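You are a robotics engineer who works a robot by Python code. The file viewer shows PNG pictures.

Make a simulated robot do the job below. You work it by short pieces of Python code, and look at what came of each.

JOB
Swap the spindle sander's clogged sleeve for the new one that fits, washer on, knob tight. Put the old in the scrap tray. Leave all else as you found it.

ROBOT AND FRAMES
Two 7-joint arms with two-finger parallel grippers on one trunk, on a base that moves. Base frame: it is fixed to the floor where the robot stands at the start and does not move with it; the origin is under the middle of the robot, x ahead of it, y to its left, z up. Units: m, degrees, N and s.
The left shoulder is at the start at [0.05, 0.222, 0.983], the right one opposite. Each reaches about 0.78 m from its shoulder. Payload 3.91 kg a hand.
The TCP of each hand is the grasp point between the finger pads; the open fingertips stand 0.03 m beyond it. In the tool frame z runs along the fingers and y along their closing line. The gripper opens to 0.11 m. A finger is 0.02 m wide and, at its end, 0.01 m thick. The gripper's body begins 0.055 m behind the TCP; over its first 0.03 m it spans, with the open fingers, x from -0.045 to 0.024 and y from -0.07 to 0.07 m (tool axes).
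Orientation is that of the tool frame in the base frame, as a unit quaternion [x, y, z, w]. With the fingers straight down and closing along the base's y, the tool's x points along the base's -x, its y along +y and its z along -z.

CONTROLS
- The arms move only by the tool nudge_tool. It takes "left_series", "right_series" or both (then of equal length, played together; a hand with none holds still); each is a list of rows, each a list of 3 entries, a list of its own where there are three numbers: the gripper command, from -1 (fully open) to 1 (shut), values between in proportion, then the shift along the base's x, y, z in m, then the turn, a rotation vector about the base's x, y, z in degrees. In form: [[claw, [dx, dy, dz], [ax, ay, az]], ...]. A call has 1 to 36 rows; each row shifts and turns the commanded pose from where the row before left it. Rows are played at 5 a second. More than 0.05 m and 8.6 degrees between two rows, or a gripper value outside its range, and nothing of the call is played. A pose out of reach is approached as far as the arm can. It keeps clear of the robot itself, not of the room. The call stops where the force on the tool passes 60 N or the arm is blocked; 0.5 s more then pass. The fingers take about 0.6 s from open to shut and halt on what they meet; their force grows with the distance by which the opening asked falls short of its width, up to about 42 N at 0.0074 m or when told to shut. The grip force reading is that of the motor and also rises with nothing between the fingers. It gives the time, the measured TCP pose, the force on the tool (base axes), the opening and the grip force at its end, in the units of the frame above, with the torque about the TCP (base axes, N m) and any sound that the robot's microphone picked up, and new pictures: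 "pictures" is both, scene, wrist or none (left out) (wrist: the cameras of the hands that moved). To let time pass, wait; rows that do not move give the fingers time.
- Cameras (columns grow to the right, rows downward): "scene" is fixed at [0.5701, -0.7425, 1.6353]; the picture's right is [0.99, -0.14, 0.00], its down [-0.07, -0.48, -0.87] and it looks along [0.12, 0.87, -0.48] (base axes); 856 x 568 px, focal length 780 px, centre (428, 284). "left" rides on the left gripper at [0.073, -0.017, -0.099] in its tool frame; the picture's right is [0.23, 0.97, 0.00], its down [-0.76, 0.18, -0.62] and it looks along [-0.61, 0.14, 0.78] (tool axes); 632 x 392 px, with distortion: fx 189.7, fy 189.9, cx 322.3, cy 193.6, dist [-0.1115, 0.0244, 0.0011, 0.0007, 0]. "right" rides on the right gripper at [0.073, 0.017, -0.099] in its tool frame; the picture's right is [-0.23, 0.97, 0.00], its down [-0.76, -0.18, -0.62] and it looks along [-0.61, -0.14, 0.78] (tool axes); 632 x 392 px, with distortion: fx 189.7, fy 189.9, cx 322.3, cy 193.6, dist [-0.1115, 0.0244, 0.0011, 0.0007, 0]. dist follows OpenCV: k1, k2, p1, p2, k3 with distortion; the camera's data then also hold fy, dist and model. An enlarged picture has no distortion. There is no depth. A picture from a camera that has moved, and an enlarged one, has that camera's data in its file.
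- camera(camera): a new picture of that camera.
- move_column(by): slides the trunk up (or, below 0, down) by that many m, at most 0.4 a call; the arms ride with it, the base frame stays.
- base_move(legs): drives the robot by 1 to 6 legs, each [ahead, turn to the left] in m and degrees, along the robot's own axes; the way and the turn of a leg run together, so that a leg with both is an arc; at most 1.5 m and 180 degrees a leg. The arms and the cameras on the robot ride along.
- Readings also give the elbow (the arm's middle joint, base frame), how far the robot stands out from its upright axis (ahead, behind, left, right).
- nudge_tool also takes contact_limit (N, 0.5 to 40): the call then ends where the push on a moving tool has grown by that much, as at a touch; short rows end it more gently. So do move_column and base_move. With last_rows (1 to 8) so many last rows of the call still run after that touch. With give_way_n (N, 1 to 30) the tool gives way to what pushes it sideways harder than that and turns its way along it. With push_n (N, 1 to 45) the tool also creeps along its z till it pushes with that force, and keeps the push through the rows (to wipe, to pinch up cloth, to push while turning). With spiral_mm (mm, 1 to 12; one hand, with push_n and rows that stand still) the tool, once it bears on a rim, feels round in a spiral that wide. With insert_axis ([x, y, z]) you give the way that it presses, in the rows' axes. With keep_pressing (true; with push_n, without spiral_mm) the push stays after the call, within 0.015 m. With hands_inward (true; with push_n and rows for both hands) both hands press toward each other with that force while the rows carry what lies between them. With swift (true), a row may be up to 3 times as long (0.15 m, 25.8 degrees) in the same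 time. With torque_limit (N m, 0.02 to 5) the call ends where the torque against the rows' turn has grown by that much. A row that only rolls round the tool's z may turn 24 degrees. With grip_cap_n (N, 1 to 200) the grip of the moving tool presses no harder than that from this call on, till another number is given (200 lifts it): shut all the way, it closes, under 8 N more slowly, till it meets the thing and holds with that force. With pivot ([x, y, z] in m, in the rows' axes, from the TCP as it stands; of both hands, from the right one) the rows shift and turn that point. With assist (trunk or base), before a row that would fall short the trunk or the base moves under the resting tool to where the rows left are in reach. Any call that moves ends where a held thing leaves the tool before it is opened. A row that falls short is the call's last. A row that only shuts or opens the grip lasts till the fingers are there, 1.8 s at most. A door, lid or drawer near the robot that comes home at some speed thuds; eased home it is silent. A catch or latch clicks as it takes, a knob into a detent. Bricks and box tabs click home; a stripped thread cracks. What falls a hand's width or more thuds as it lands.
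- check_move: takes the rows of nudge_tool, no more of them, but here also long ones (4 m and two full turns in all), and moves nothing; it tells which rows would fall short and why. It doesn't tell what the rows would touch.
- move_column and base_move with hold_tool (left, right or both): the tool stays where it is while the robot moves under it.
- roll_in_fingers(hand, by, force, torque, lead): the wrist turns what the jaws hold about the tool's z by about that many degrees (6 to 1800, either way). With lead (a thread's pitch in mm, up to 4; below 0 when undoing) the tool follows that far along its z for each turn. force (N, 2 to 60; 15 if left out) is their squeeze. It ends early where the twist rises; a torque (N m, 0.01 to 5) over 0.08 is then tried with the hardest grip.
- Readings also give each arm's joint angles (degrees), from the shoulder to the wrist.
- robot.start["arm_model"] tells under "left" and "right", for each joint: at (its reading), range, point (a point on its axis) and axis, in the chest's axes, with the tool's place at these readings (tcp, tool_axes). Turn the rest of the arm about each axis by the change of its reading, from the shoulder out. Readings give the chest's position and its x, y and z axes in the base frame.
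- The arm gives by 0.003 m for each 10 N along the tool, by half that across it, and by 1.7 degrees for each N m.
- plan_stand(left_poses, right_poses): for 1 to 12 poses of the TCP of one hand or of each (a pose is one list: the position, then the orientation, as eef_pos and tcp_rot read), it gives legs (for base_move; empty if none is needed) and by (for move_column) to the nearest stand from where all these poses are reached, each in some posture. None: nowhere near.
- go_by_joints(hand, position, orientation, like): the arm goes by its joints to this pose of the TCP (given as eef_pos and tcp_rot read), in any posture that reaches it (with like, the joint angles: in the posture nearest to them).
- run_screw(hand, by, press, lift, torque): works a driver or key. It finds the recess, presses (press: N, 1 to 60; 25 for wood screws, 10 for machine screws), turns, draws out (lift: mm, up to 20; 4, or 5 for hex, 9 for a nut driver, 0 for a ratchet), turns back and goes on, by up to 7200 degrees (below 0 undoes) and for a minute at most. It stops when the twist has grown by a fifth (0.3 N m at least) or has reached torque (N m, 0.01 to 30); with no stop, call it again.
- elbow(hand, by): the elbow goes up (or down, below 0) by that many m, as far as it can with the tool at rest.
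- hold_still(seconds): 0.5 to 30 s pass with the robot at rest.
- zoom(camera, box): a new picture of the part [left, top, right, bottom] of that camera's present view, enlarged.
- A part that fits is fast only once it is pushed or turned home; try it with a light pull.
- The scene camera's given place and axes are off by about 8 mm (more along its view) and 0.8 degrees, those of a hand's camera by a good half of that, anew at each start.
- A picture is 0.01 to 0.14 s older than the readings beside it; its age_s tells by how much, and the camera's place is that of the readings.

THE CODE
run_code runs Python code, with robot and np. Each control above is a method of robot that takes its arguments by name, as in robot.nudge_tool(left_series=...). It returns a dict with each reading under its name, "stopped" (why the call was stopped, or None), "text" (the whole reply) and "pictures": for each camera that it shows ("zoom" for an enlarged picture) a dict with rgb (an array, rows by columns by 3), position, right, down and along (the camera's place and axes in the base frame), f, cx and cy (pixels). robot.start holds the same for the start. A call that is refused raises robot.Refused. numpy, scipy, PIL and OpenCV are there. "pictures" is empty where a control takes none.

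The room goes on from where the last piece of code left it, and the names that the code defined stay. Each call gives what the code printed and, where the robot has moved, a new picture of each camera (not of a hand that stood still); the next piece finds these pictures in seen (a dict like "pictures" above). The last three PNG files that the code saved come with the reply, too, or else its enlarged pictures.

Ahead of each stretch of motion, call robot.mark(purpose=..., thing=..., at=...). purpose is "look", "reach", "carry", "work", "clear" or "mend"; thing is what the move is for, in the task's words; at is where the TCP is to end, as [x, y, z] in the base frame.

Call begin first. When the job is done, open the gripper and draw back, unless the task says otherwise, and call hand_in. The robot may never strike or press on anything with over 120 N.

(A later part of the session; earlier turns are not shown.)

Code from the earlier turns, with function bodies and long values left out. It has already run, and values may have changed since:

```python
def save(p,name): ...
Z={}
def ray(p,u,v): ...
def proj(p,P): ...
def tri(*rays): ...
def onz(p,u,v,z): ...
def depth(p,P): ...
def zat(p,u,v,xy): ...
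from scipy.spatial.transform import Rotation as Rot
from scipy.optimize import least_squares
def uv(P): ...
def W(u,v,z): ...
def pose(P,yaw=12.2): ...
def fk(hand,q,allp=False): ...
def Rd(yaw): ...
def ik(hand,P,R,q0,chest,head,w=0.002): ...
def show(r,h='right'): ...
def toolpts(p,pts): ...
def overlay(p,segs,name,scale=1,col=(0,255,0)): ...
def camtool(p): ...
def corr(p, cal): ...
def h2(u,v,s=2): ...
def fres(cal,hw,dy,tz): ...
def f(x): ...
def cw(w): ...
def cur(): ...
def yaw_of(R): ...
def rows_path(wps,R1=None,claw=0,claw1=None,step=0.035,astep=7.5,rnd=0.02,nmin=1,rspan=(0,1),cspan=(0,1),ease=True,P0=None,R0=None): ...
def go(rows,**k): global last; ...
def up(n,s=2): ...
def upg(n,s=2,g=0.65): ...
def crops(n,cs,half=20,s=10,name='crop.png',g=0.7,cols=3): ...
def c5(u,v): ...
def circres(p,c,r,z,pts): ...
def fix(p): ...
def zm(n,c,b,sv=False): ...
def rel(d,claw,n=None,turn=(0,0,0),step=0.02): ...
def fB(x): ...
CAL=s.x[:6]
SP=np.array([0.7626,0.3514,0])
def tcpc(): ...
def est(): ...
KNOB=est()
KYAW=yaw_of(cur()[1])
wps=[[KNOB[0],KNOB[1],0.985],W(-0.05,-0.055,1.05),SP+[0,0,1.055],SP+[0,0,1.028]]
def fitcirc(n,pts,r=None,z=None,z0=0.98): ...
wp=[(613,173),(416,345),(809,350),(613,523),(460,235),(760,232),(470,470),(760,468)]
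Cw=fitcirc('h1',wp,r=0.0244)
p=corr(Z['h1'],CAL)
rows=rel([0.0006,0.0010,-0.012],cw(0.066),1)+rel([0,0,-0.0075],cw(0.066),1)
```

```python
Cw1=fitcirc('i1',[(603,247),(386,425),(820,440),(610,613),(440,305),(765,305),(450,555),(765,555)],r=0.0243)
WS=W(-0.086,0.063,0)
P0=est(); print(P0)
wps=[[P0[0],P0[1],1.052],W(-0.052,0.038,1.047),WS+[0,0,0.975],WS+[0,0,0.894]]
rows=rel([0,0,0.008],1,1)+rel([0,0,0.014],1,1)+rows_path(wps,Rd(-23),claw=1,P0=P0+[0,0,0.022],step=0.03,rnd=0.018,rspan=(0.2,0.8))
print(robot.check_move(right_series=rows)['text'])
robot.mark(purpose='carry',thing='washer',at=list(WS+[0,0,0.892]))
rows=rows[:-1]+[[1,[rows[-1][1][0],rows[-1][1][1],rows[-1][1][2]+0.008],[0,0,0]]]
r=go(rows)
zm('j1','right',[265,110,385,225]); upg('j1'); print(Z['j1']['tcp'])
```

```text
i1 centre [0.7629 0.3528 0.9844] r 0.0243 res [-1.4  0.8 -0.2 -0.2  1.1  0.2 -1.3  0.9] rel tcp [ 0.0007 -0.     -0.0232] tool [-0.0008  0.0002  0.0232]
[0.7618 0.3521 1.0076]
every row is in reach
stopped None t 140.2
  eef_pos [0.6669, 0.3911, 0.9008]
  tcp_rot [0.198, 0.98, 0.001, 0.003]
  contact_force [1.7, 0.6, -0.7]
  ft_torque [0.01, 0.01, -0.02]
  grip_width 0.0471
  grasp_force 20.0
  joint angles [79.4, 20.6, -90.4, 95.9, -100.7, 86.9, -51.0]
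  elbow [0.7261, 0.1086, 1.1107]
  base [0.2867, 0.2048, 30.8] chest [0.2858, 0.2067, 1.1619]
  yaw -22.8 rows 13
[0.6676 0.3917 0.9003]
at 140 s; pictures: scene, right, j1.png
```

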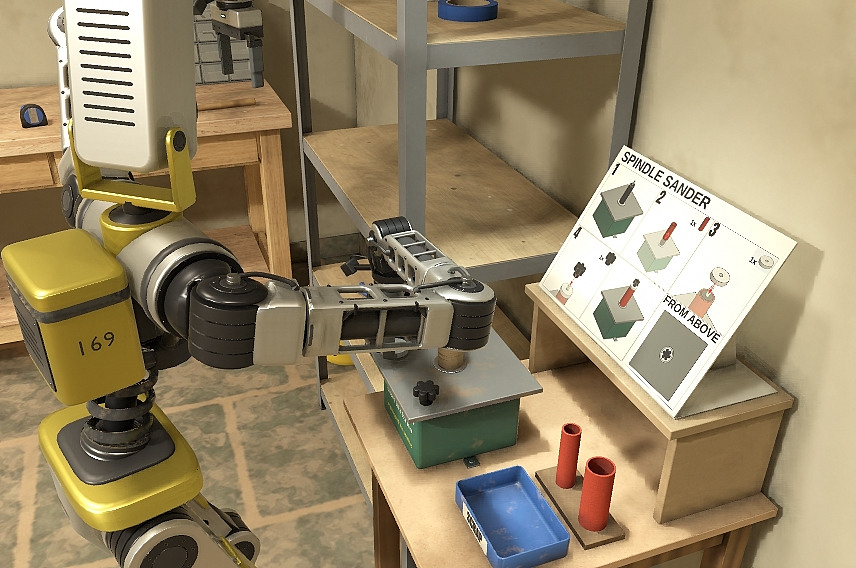

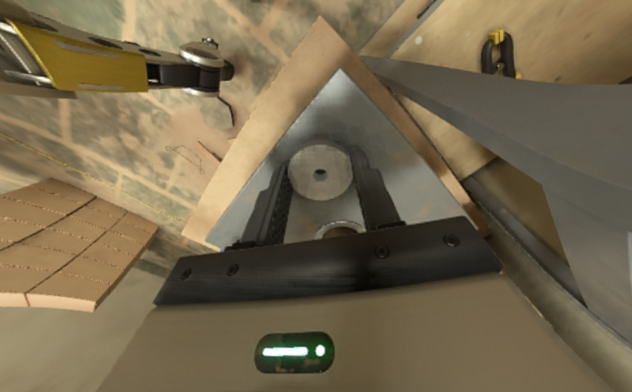

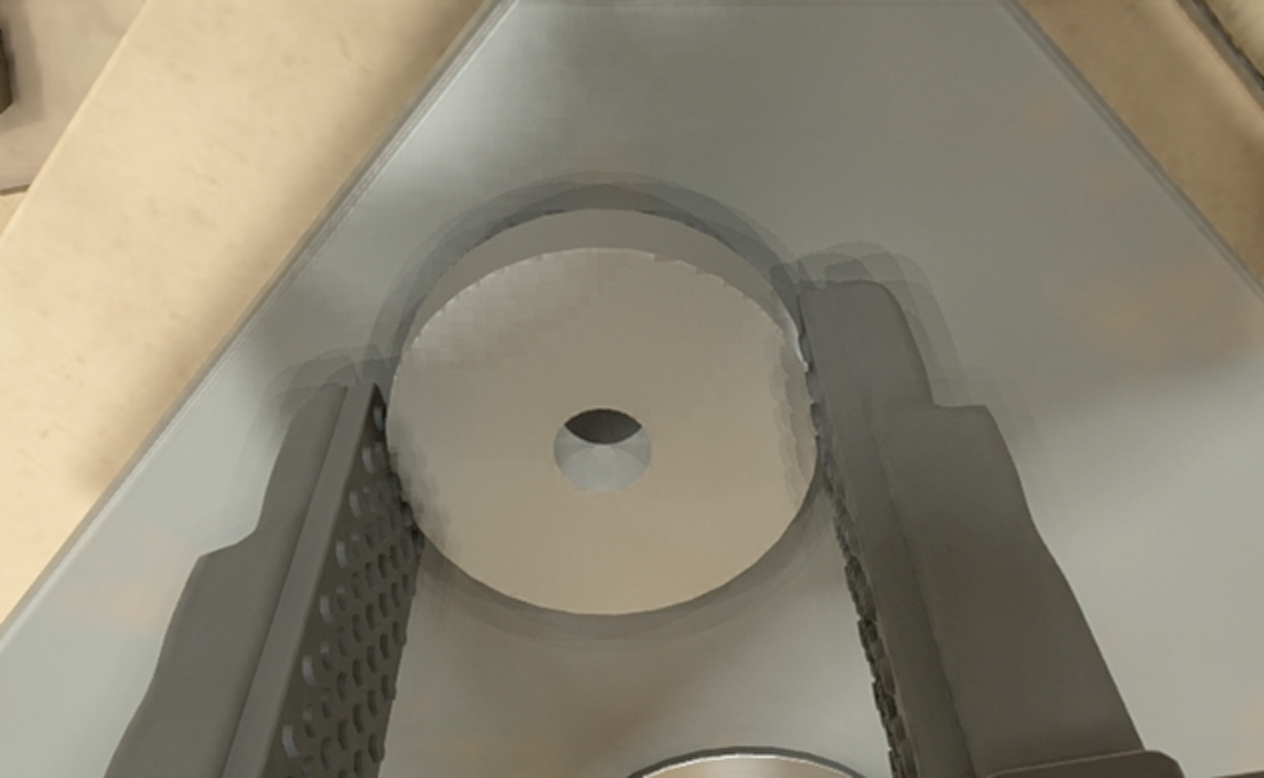

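```python
r=go(rel([0,0,-0.016],1,8),contact_limit=3)
assert r['stopped']
WASH=est(); WYAW=yaw_of(cur()[1]); print(WASH,WYAW)
zm('j2','right',[265,110,385,225])
robot.mark(purpose='clear',thing='washer',at=list(WASH))
r=go([[cw(0.068),[0,0,0],[0,0,0]]])
zm('j3','right',[265,110,385,225]); upg('j3')
wps=[[WASH[0],WASH[1],0.98],W(-0.052,0.038,1.042),SP+[0,0,1.048],SP+[0,0,1.012]]
rows=rows_path(wps,Rd(-10),claw=cw(0.068),P0=WASH,step=0.035,rnd=0.025,rspan=(0.3,0.9),astep=8.2)
robot.mark(purpose='reach',thing='clogged sleeve',at=list(SP+[0,0,0.962]))
r=go(rows)
zm('k1','right',[265,110,385,225]); upg('k1'); print(Z['k1']['tcp'])
```

```text
stopped stopped in row 7 (right hand): the force on the tool changed by as much as was asked; the commanded pose now lies on the row's line, as far along as the tool got t 142.2
  eef_pos [0.664, 0.3912, 0.8931]
  tcp_rot [0.198, 0.98, 0.0, 0.002]
  contact_force [-1.0, -0.4, 0.8]
  ft_torque [-0.01, 0.01, -0.04]
  grip_width 0.0471
  grasp_force 20.4
  joint angles [78.5, 20.2, -91.1, 95.5, -101.5, 86.1, -50.9]
  elbow [0.7242, 0.1146, 1.1056]
  base [0.2867, 0.2048, 30.8] chest [0.2857, 0.2068, 1.1619]
  yaw -22.8 rows 8
[0.6651 0.3921 0.8926] -22.844731151400723
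stopped None t 142.7
  eef_pos [0.664, 0.3911, 0.8931]
  tcp_rot [0.198, 0.98, 0.0, 0.002]
  contact_force [0.5, 0.8, 0.2]
  ft_torque [0.0, -0.04, 0.02]
  grip_width 0.0683
  grasp_force 0.0
  joint angles [78.5, 20.2, -91.1, 95.5, -101.5, 86.1, -50.9]
  elbow [0.7242, 0.1146, 1.1056]
  base [0.2867, 0.2048, 30.8] chest [0.2857, 0.2068, 1.1619]
  yaw -22.8 rows 1
stopped None t 145.0
  eef_pos [0.7638, 0.3528, 1.0122]
  tcp_rot [0.087, 0.996, -0.001, 0.001]
  contact_force [-0.1, -0.8, -0.8]
  ft_torque [-0.03, -0.02, 0.04]
  grip_width 0.0683
  grasp_force 0.1
  joint angles [89.5, 29.2, -82.0, 87.8, -90.9, 97.8, -80.9]
  elbow [0.7384, 0.0684, 1.1635]
  base [0.2867, 0.2048, 30.8] chest [0.2857, 0.2068, 1.1619]
  yaw -10.0 rows 9
[0.7638 0.3524 1.0121]
at 145 s; pictures: scene, right, j3.png, k1.png
```

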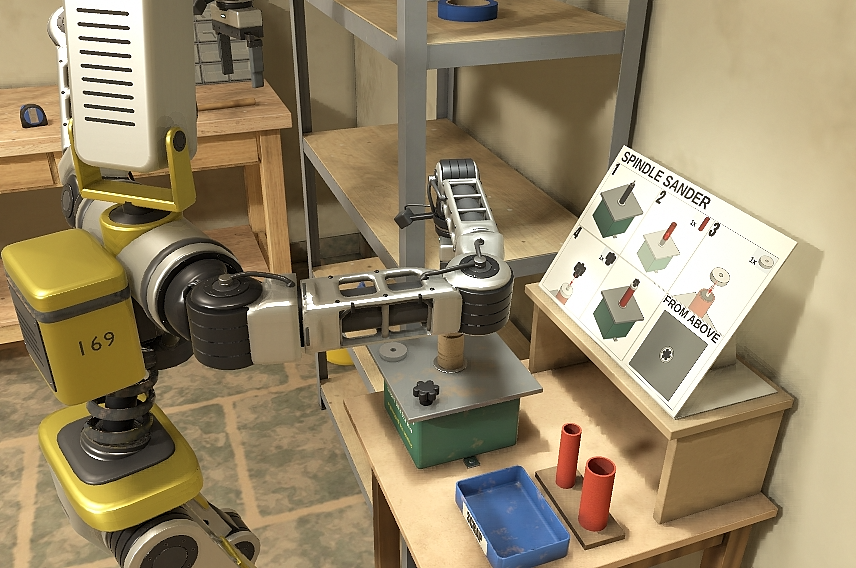

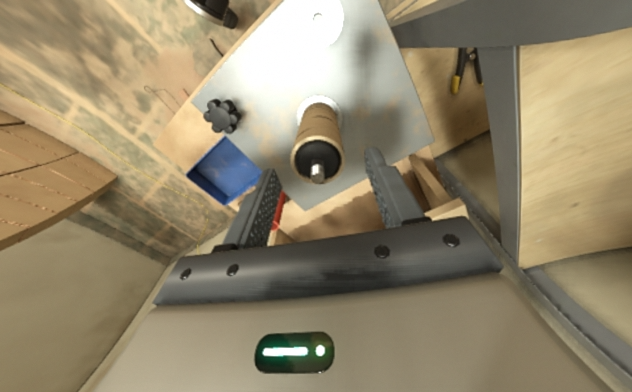

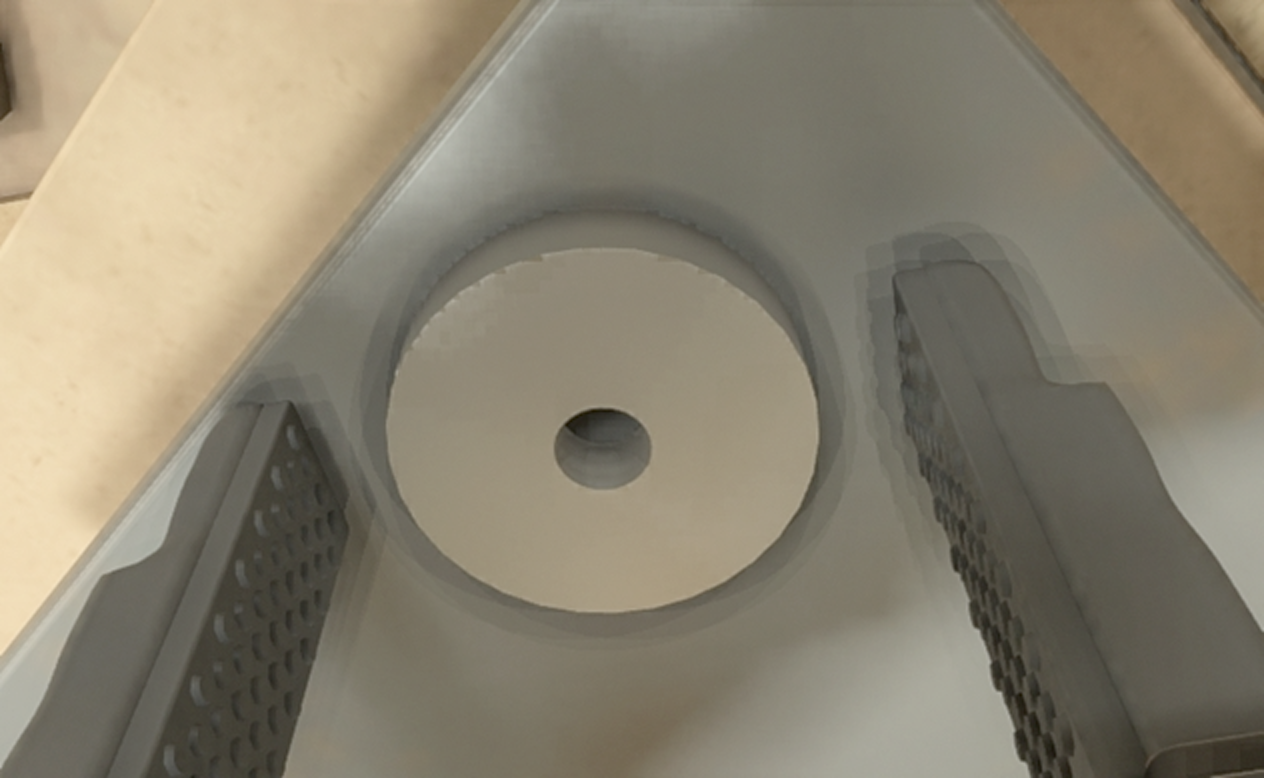

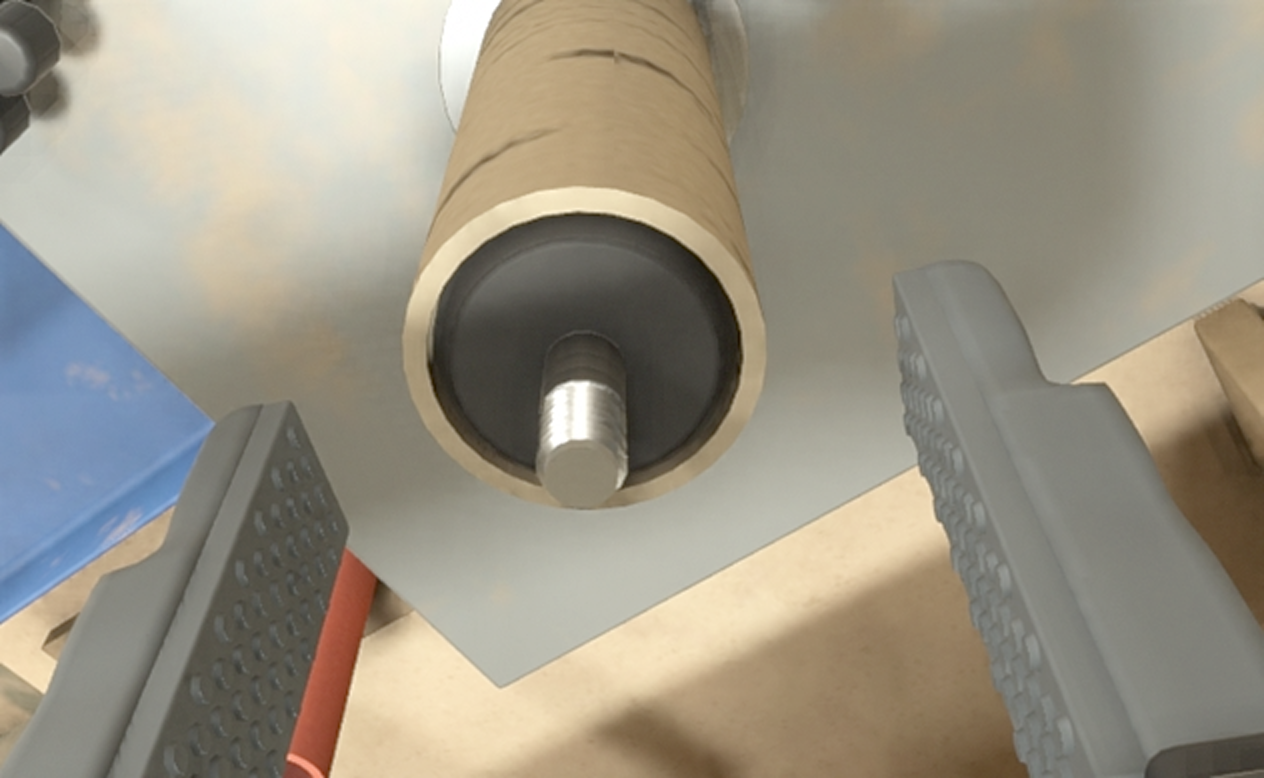

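```python
op=[(582,187),(402,345),(766,345),(440,245),(725,245),(450,456),(718,456),(660,494)]
ip=[(582,212),(426,350),(742,350),(462,263),(706,263),(470,446),(700,446)]
Co=fitcirc('k1',op,z=0.9735); fitcirc('k1',ip,z=0.9735)
p=corr(Z['k1'],CAL); print('stud',zat(p,*h2(581,474),Co[:2]))
# new sleeves: top rims from g2 and a2, plus scene
wide_g=[(86,380),(150,348),(250,374),(340,435),(395,500),(345,534),(220,502),(130,441)]
wide_gi=[(107,388),(160,362),(376,495),(330,523),(220,490)]
nar_g=[(695,612),(750,587),(820,610),(859,660),(812,686),(735,662)]
for z in (0.845,0.848,0.851):
    fitcirc('g2',wide_g,z=z); fitcirc('g2',wide_gi,z=z); fitcirc('g2',nar_g,z=z)
up('d2'); up('a2')
```

```text
k1 centre [0.7613 0.3511 0.9735] r 0.02194 res [-0.9 -0.1  0.4  0.3  0.7  0.4 -0.5 -0.3] rel tcp [-0.0025 -0.0013 -0.0386] tool [ 0.0023 -0.0017  0.0386]
k1 centre [0.7614 0.3511 0.9735] r 0.01901 res [-0.3  0.5  0.2 -0.4  0.4  0.1 -0.5] rel tcp [-0.0024 -0.0013 -0.0386] tool [ 0.0022 -0.0017  0.0386]
stud [0.7614 0.3512 0.9977]
g2 centre [0.9389 0.0821 0.845 ] r 0.0217 res [ 0.3  0.3  1.9 -3.1  1.1  0.3  0.9 -1.7] rel tcp [ 0.2362 -0.1649 -0.0644] tool [ 0.0247 -0.2867  0.0657]
g2 centre [0.9384 0.0823 0.845 ] r 0.01889 res [ 1.1 -0.7  0.1  0.5 -1. ] rel tcp [ 0.2357 -0.1647 -0.0644] tool [ 0.0248 -0.2861  0.0657]
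g2 centre [0.9218 0.1691 0.845 ] r 0.01604 res [-0.6 -0.5  1.1 -0.7 -0.3  0.9] rel tcp [ 0.2191 -0.0779 -0.0644] tool [-0.042  -0.2284  0.0653]
g2 centre [0.9335 0.0842 0.848 ] r 0.0213 res [ 0.3  0.3  1.9 -3.1  1.1  0.3  0.9 -1.7] rel tcp [ 0.2307 -0.1628 -0.0614] tool [ 0.0257 -0.2809  0.0627]
g2 centre [0.933  0.0844 0.848 ] r 0.01854 res [ 1.1 -0.7  0.1  0.5 -1. ] rel tcp [ 0.2303 -0.1626 -0.0614] tool [ 0.0257 -0.2804  0.0627]
g2 centre [0.9167 0.1695 0.848 ] r 0.01573 res [-0.6 -0.5  1.1 -0.7 -0.3  0.9] rel tcp [ 0.214  -0.0775 -0.0614] tool [-0.0399 -0.2238  0.0623]
g2 centre [0.9281 0.0862 0.851 ] r 0.02089 res [ 0.3  0.3  1.9 -3.1  1.1  0.3  0.9 -1.7] rel tcp [ 0.2253 -0.1608 -0.0584] tool [ 0.0266 -0.2752  0.0597]
g2 centre [0.9276 0.0864 0.851 ] r 0.01819 res [ 1.1 -0.7  0.1  0.5 -1. ] rel tcp [ 0.2249 -0.1606 -0.0584] tool [ 0.0267 -0.2747  0.0597]
g2 centre [0.9116 0.1699 0.851 ] r 0.01543 res [-0.6 -0.5  1.1 -0.7 -0.3  0.9] rel tcp [ 0.2089 -0.0771 -0.0584] tool [-0.0377 -0.2192  0.0593]
at 145 s; pictures: d2.png, a2.png
```

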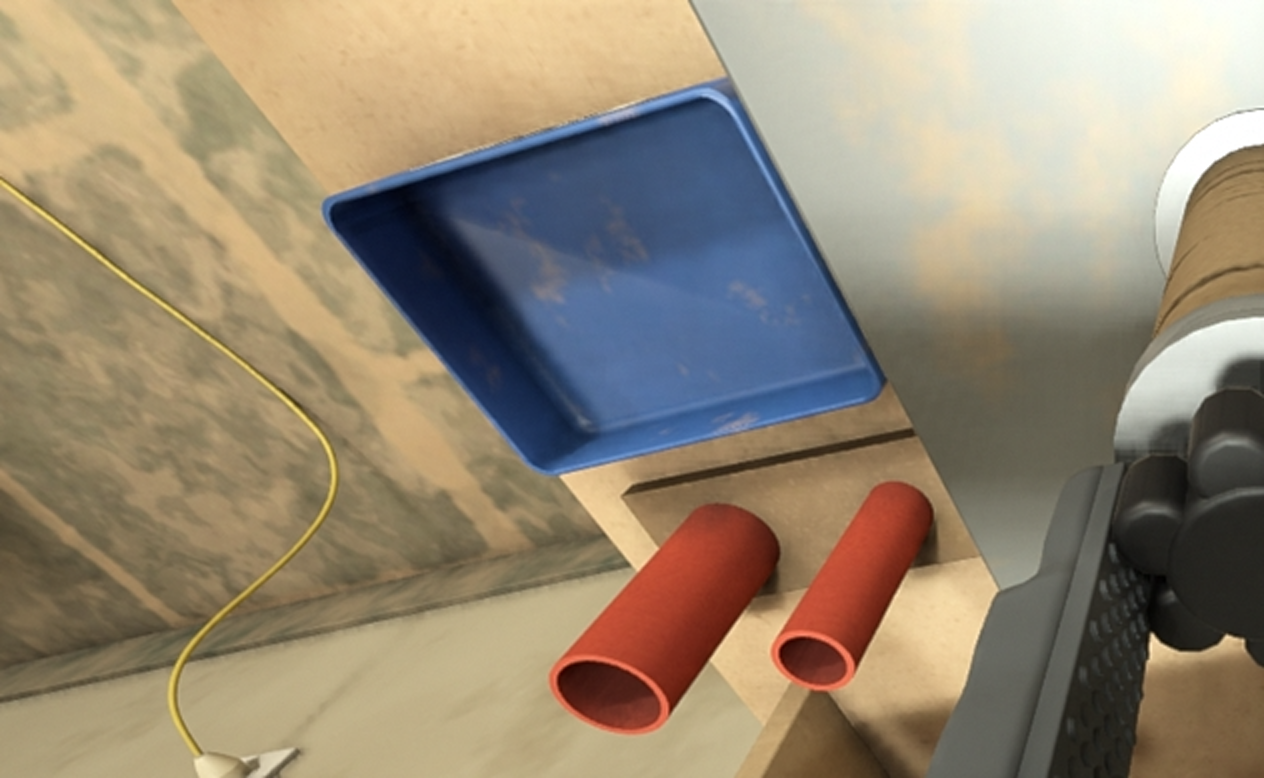

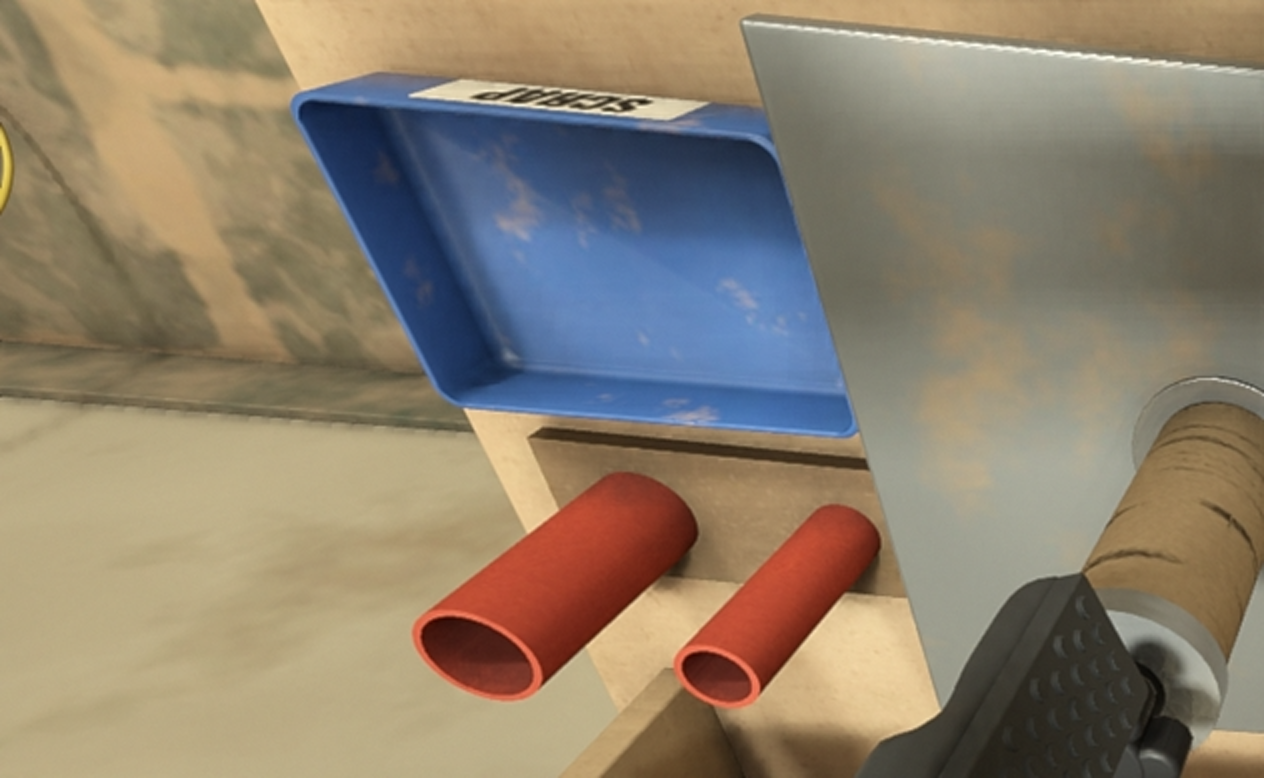

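```python
cz=lambda n,u,v: ray(corr(Z[n],CAL),*h2(u,v))
print('wide',tri(cz('g2',241,441),cz('d2',610,695),cz('a2',478,655)))
print('narrow',tri(cz('g2',777,636),cz('d2',813,660),cz('a2',717,676)))
T=[tri(cz('d2',325,205),cz('a2',293,100)),tri(cz('d2',545,474),cz('a2',455,405)),tri(cz('d2',880,398),cz('a2',855,434),cz('g2',1185,312))]
for t in T: print(uv(t[0]),t[1])
print(uv(onz(corr(Z['d2'],CAL),*h2(722,88),T[0][0][2])))
fl=tri(cz('d2',548,290),cz('a2',518,222)); print('floor spot',uv(fl[0]),fl[1])
robot.mark(purpose='reach',thing='clogged sleeve',at=list(SP+[0,0,0.962]))
rows=rel([-0.0022,-0.0013,-0.02],cw(0.068),1)+rel([0,0,-0.02],cw(0.068),1)+rel([0,0,-0.01],cw(0.068),1)
r=go(rows)
zm('l0','right',[255,130,395,250]); upg('l0'); print(Z['l0']['tcp'])
```

```text
wide (array([0.948 , 0.0779, 0.8382]), [0.0012, 0.0018, 0.0006])
narrow (array([0.9291, 0.1683, 0.8397]), [0.0008, 0.0018, 0.001])
[-0.0618 -0.3364  0.7619] [0.0022, 0.0022]
[ 0.0528 -0.3368  0.7609] [0.0014, 0.0014]
[ 0.0555 -0.1804  0.7543] [0.001, 0.0018, 0.0013]
[-0.0619 -0.1723  0.7619]
floor spot [-0.0104 -0.3108  0.722 ] [0.0006, 0.0006]
stopped None t 146.1
  eef_pos [0.76, 0.3522, 0.9629]
  tcp_rot [0.086, 0.996, -0.001, 0.001]
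  contact_force [0.0, -0.8, -0.2]
  ft_torque [-0.03, -0.01, 0.0]
  grip_width 0.0683
  grasp_force 0.1
  joint angles [84.5, 29.8, -84.5, 89.2, -94.9, 92.8, -80.4]
  elbow [0.7388, 0.0636, 1.1411]
  base [0.2867, 0.2048, 30.8] chest [0.2857, 0.2068, 1.1619]
  yaw -9.9 rows 3
[0.7608 0.3522 0.9616]
at 146 s; pictures: scene, right, l0.png
```

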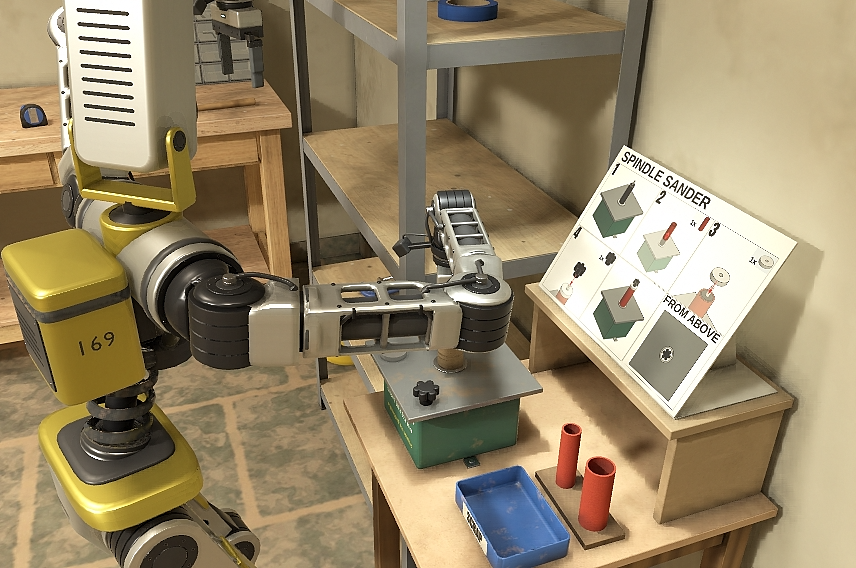

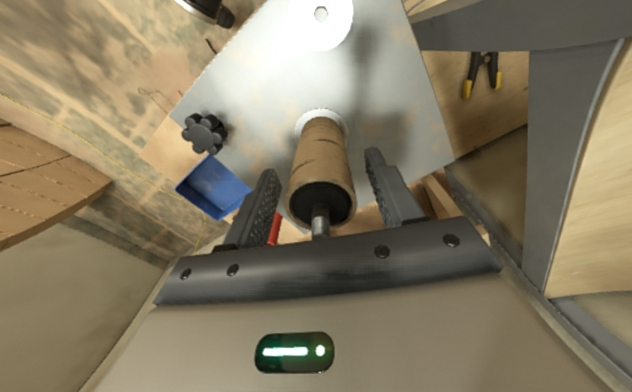

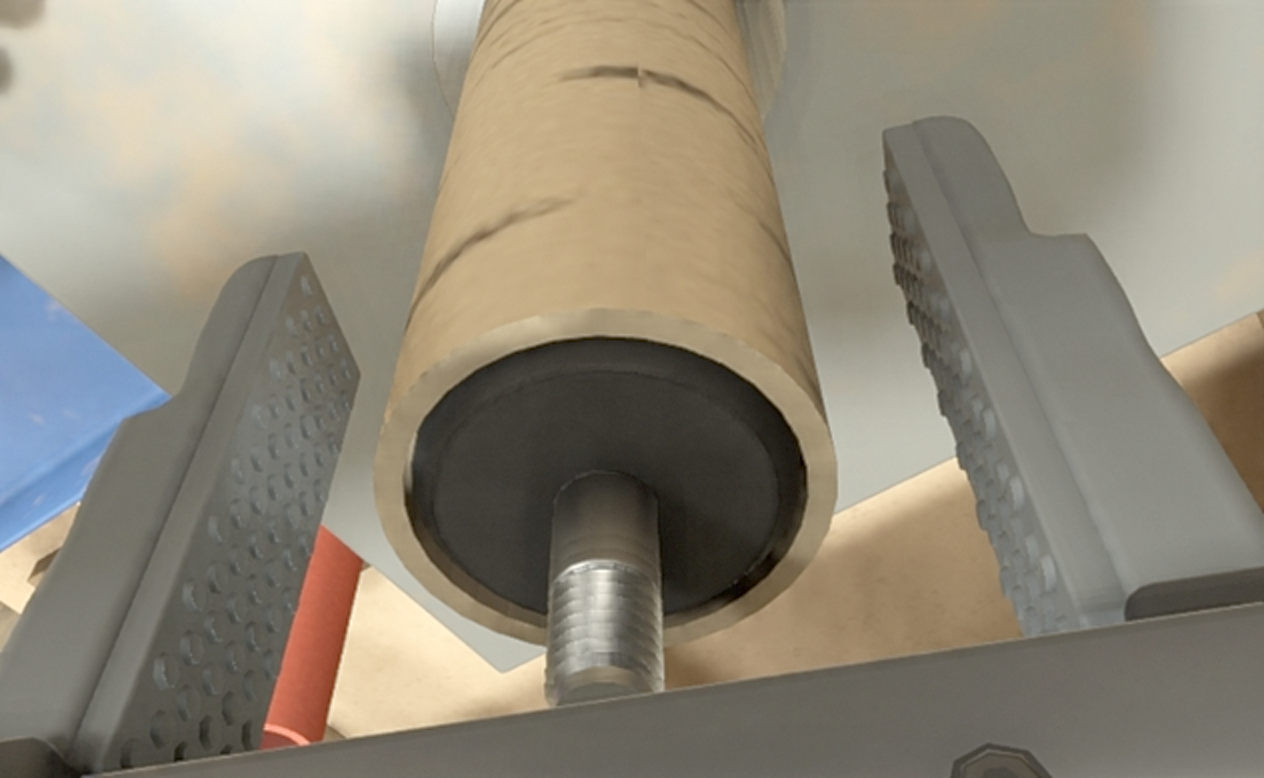

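```python
Co2=fitcirc('l0',[(600,308),(373,478),(838,475),(440,365),(770,368),(440,590),(770,595),(700,633),(520,635)],r=0.022)
r=go([[1,[0,0,0],[0,0,0]]],grip_cap_n=30)
OLD=est(); print(OLD)
zm('l1','right',[255,130,395,250])
robot.mark(purpose='work',thing='clogged sleeve',at=[OLD[0],OLD[1],1.115])
r=go(rel([0,0,0.006],1,1)+rel([0,0,0.024],1,2))
zm('l2','right',[255,130,395,250]); upg('l2'); print(Z['l2']['tcp'])
```

```text
l0 centre [0.7638 0.3515 0.9709] r 0.022 res [ 0.8  2.7  2.5 -1.2 -2.5 -1.9 -0.5  0.1 -0. ] rel tcp [ 0.0029 -0.0007  0.0093] tool [-0.003  -0.0002 -0.0093]
stopped None t 147.6
  eef_pos [0.7603, 0.3523, 0.9628]
  tcp_rot [0.086, 0.996, -0.001, 0.001]
  contact_force [0.3, -0.4, 0.4]
  ft_torque [-0.01, 0.01, -0.02]
  grip_width 0.0435
  grasp_force 25.0
  joint angles [84.5, 29.8, -84.5, 89.1, -94.9, 92.8, -80.5]
  elbow [0.7388, 0.0636, 1.1411]
  base [0.2867, 0.2048, 30.8] chest [0.2857, 0.2068, 1.1619]
  yaw -9.9 rows 1
[0.7607 0.3523 0.9621]
stopped None t 148.7
  eef_pos [0.7606, 0.3515, 0.9929]
  tcp_rot [0.086, 0.996, 0.0, 0.001]
  contact_force [1.7, 2.0, -1.0]
  ft_torque [0.0, -0.04, 0.0]
  grip_width 0.0424
  grasp_force 21.5
  joint angles [87.4, 29.8, -82.8, 89.4, -92.5, 96.0, -80.2]
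  elbow [0.7388, 0.065, 1.1523]
  base [0.2868, 0.2048, 30.8] chest [0.2862, 0.2071, 1.1618]
  yaw -9.9 rows 3
[0.7598 0.3516 0.9918]
at 149 s; pictures: scene, right, l2.png
```

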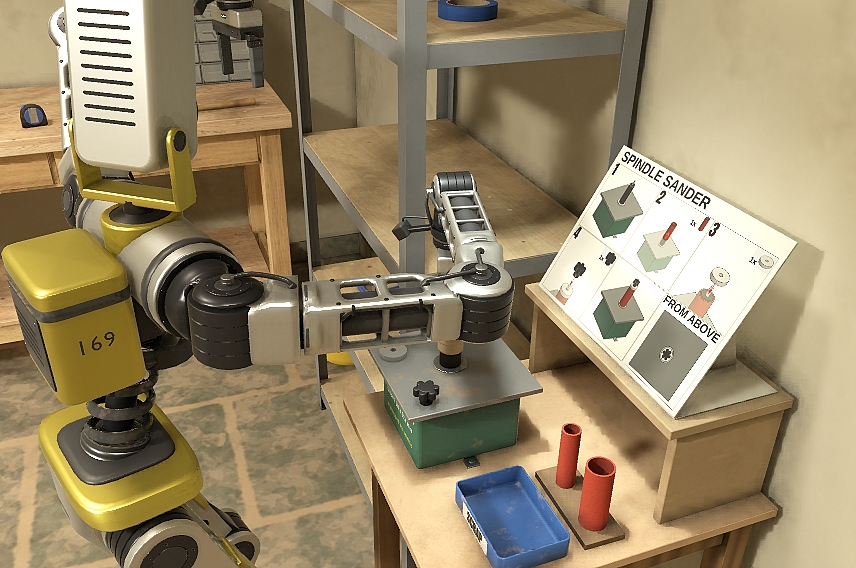

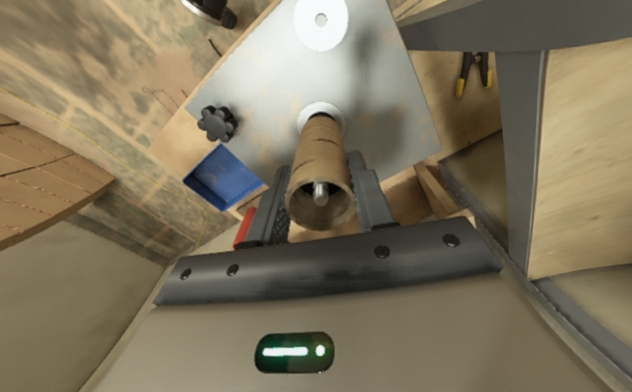

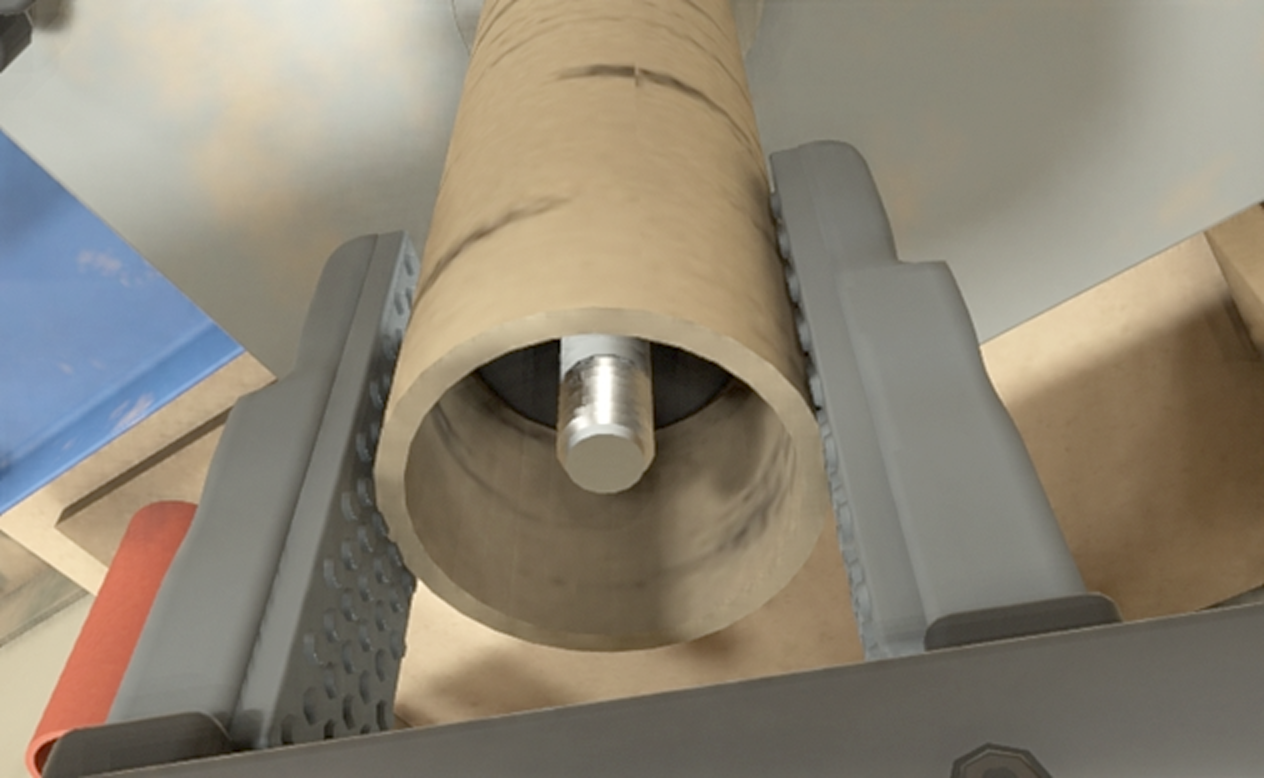

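```python
TS=W(-0.005,-0.255,0)
P0=est()
wps=[[P0[0],P0[1],1.135],W(-0.002,-0.11,1.11),TS+[0,0,0.98],TS+[0,0,0.838]]
rows=rows_path(wps,Rd(8),claw=1,P0=P0,step=0.04,rnd=0.025,rspan=(0.3,0.8))
print(robot.check_move(right_series=rows)['text'])
print(np.cumsum([x[1] for x in rows],0)+P0)
robot.mark(purpose='carry',thing='clogged sleeve',at=list(TS+[0,0,0.825]))
r=go(rows)
zm('m1','right',[235,60,415,250]); upg('m1'); print(Z['m1']['tcp'])
```

```text
every row is in reach
[[0.7602 0.3516 1.011 ]
 [0.7602 0.3516 1.0343]
 [0.7602 0.3516 1.0618]
 [0.7602 0.3516 1.0929]
 [0.7612 0.3471 1.1259]
 [0.7689 0.3132 1.1261]
 [0.7771 0.2769 1.1177]
 [0.7851 0.2408 1.1048]
 [0.7914 0.2105 1.0797]
 [0.7973 0.1813 1.053 ]
 [0.8031 0.1526 1.0267]
 [0.8087 0.1247 1.0012]
 [0.8129 0.1039 0.9723]
 [0.8134 0.1015 0.9385]
 [0.8134 0.1015 0.9074]
 [0.8134 0.1015 0.8799]
 [0.8134 0.1015 0.8566]
 [0.8134 0.1015 0.838 ]]
stopped None t 152.9
  eef_pos [0.8128, 0.0998, 0.8359]
  tcp_rot [-0.067, 0.998, 0.0, -0.001]
  contact_force [-0.7, 0.6, 0.8]
  ft_torque [-0.01, -0.03, -0.02]
  grip_width 0.0423
  grasp_force 24.2
  joint angles [76.8, 69.7, -100.1, 101.9, -99.4, 69.2, -122.9]
  elbow [0.6813, -0.1347, 1.1282]
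  base [0.2867, 0.2048, 30.8] chest [0.2861, 0.2072, 1.1624]
  yaw 7.7 rows 18
[0.8119 0.1006 0.8356]
at 153 s; pictures: scene, right, m1.png
```

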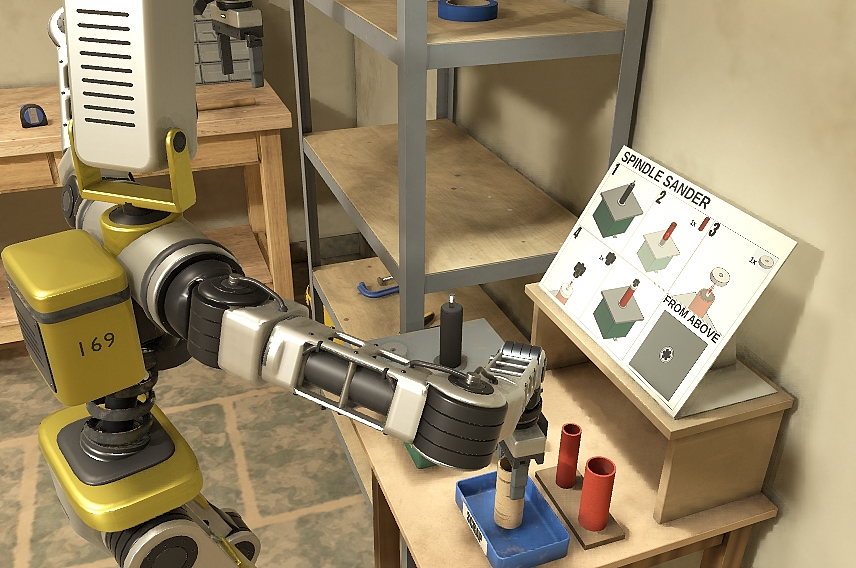

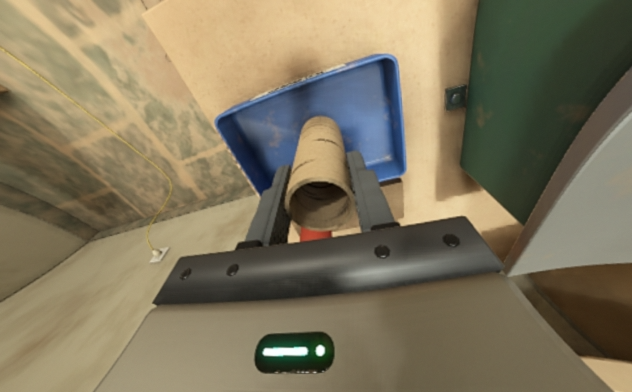

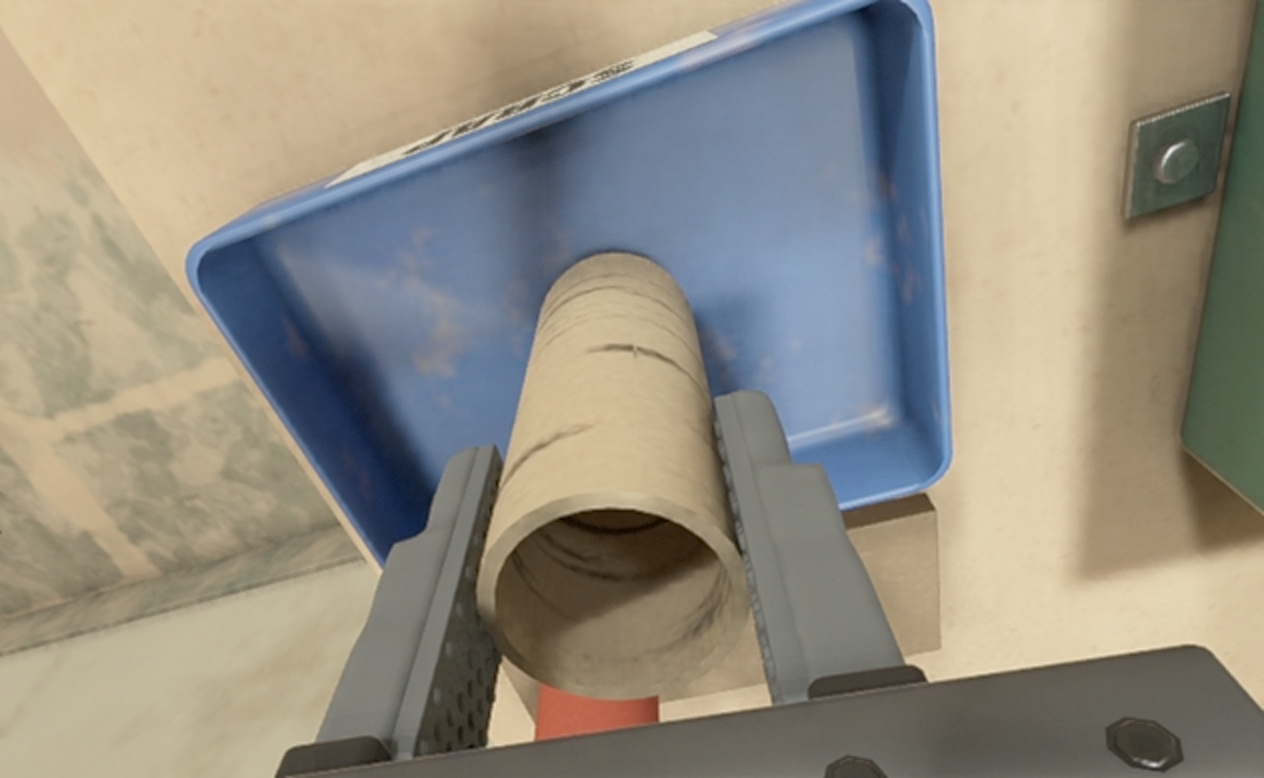

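```python
zm('drum','scene',[410,275,500,375],True)
r=go(rel([0,0,-0.021],1,9),contact_limit=3)
assert r['stopped']
P0=est(); print(P0)
robot.mark(purpose='clear',thing='clogged sleeve',at=list(P0))
r=go([[cw(0.07),[0,0,0],[0,0,0]]])
NS=np.array([0.945,0.0795,0])
wps=[[P0[0],P0[1],0.895],NS+[0,0,0.905],NS+[0,0,0.878]]
rows=rows_path(wps,Rd(8),claw=cw(0.07),P0=P0,step=0.035,rnd=0.02)
print(robot.check_move(right_series=rows)['text'])
robot.mark(purpose='reach',thing='new sleeve 38 x 112',at=list(NS+[0,0,0.83]))
r=go(rows)
zm('n1','right',[265,110,385,225]); upg('n1'); print(Z['n1']['tcp'])
```

```text
stopped stopped in row 8 (right hand): the force on the tool changed by as much as was asked; the commanded pose now lies on the row's line, as far along as the tool got t 155.1
  eef_pos [0.8147, 0.1001, 0.8241]
  tcp_rot [-0.067, 0.998, 0.0, -0.001]
  contact_force [-1.2, 0.6, 0.2]
  ft_torque [-0.01, 0.0, -0.01]
  grip_width 0.0423
  grasp_force 23.5
  joint angles [75.4, 68.8, -100.4, 100.3, -99.9, 67.6, -123.2]
  elbow [0.6841, -0.1306, 1.1271]
  base [0.2867, 0.2048, 30.8] chest [0.2861, 0.2072, 1.1624]
  yaw 7.7 rows 9
[0.8147 0.1001 0.8235]
stopped None t 155.6
  eef_pos [0.8147, 0.1001, 0.8241]
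  tcp_rot [-0.067, 0.998, 0.0, -0.001]
  contact_force [-1.5, 0.5, -0.3]
  ft_torque [0.02, 0.0, -0.04]
  grip_width 0.0704
  grasp_force 0.1
  joint angles [75.4, 68.8, -100.4, 100.3, -99.9, 67.6, -123.2]
  elbow [0.6841, -0.1306, 1.1271]
  base [0.2867, 0.2048, 30.8] chest [0.2861, 0.2072, 1.1624]
  yaw 7.7 rows 1
every row is in reach
stopped None t 157.7
  eef_pos [0.944, 0.0809, 0.8759]
  tcp_rot [-0.071, 0.997, -0.002, -0.002]
  contact_force [-0.1, 0.1, 0.2]
  ft_torque [0.0, -0.01, 0.01]
  grip_width 0.0704
  grasp_force 0.0
  joint angles [79.7, 57.6, -92.6, 65.5, -90.6, 77.8, -149.4]
  elbow [0.7162, -0.0764, 1.1304]
  base [0.2867, 0.2048, 30.8] chest [0.2861, 0.2072, 1.1624]
  yaw 8.1 rows 8
[0.945  0.0819 0.8757]
at 158 s; pictures: scene, right, drum.png, n1.png
```

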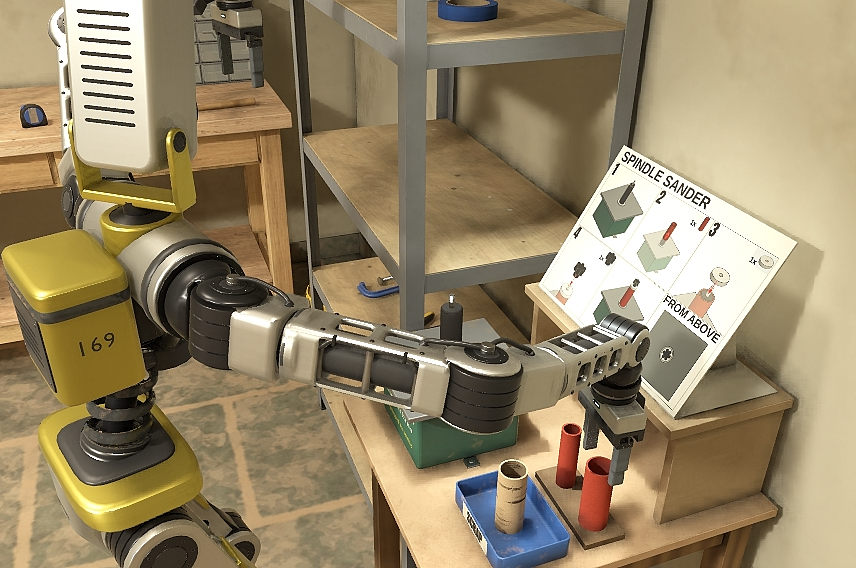

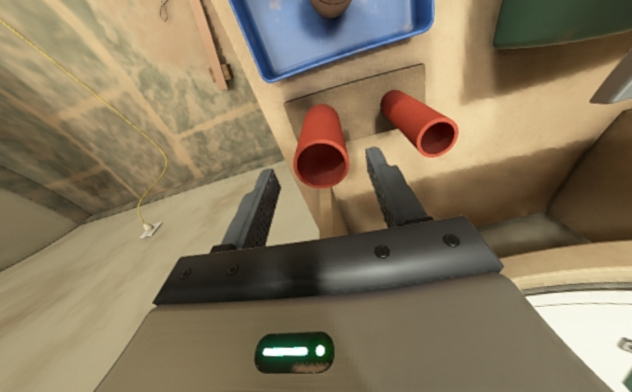

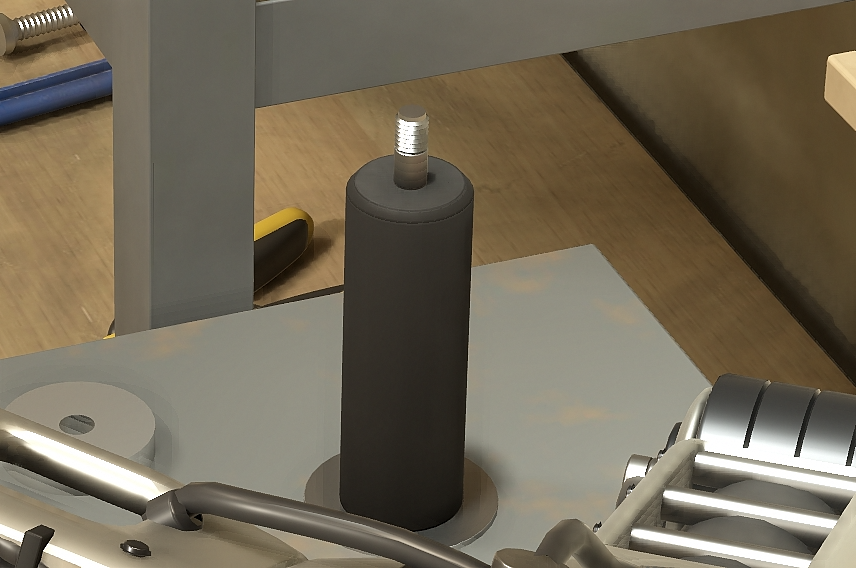

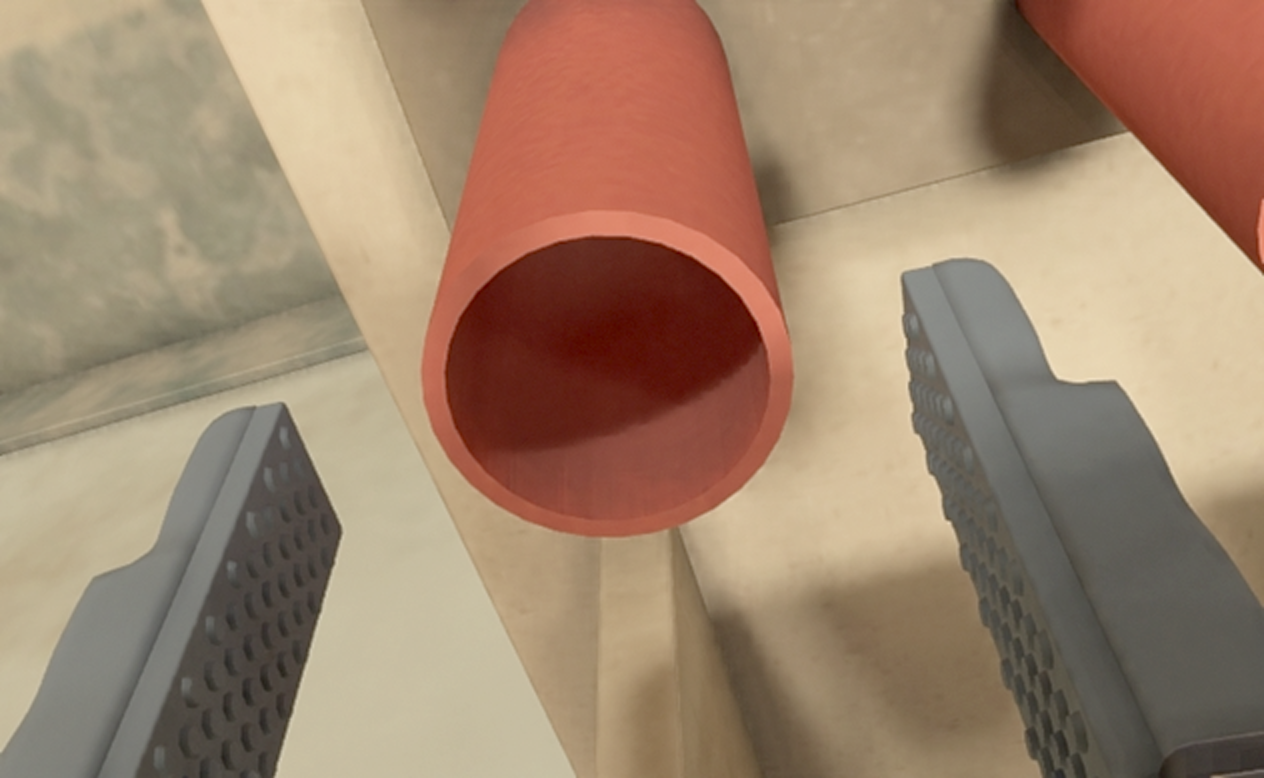

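```python
Cn1=fitcirc('n1',[(607,210),(420,375),(794,372),(610,538),(462,268),(752,268),(470,487),(745,487)],r=0.02194)
fitcirc('n1',[(607,236),(444,378),(770,376),(610,521),(482,285),(732,285)],z=Cn1[2])
d=Cn1-Z['n1']['tcp']
dz=d[2]-0.011
print('shift',d,dz)
robot.mark(purpose='reach',thing='new sleeve 38 x 112',at=list(Cn1-[0,0,0.011]))
rows=[[cw(0.066),[float(d[0]),float(d[1]),float(dz*0.4)],[0,0,0]]]+rel([0,0,dz*0.4],cw(0.064),1)+rel([0,0,dz*0.2],cw(0.064),1)
r=go(rows)
zm('o0','right',[255,130,395,250]); upg('o0'); print(Z['o0']['tcp'])
```

```text
n1 centre [0.7957 0.0977 1.1001] r 0.02194 res [ 0.5  0.3  0.4  0.5 -0.2 -0.7 -0.5 -0.2] rel tcp [-0.1493  0.0158  0.2244] tool [ 0.1463  0.0357 -0.2241]
n1 centre [0.7957 0.0977 1.1001] r 0.01909 res [ 0.6 -0.1  0.2  0.1 -0.2 -0.5] rel tcp [-0.1493  0.0158  0.2244] tool [ 0.1463  0.0357 -0.2241]
shift [-0.1493  0.0158  0.2244] 0.2133572256241697
Traceback (most recent call last):
  File "code36", line 9, in <module>
    r=go(rows)
  File "code13", line 36, in go
    r=robot.nudge_tool(right_series=rows,**k); last=r; show(r); print('  yaw',round(yaw_of(cur()[1]),1),'rows',len(rows)); return r
Refused: row 1 steps farther than a row can; nothing moved
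at 158 s; pictures: scene
```

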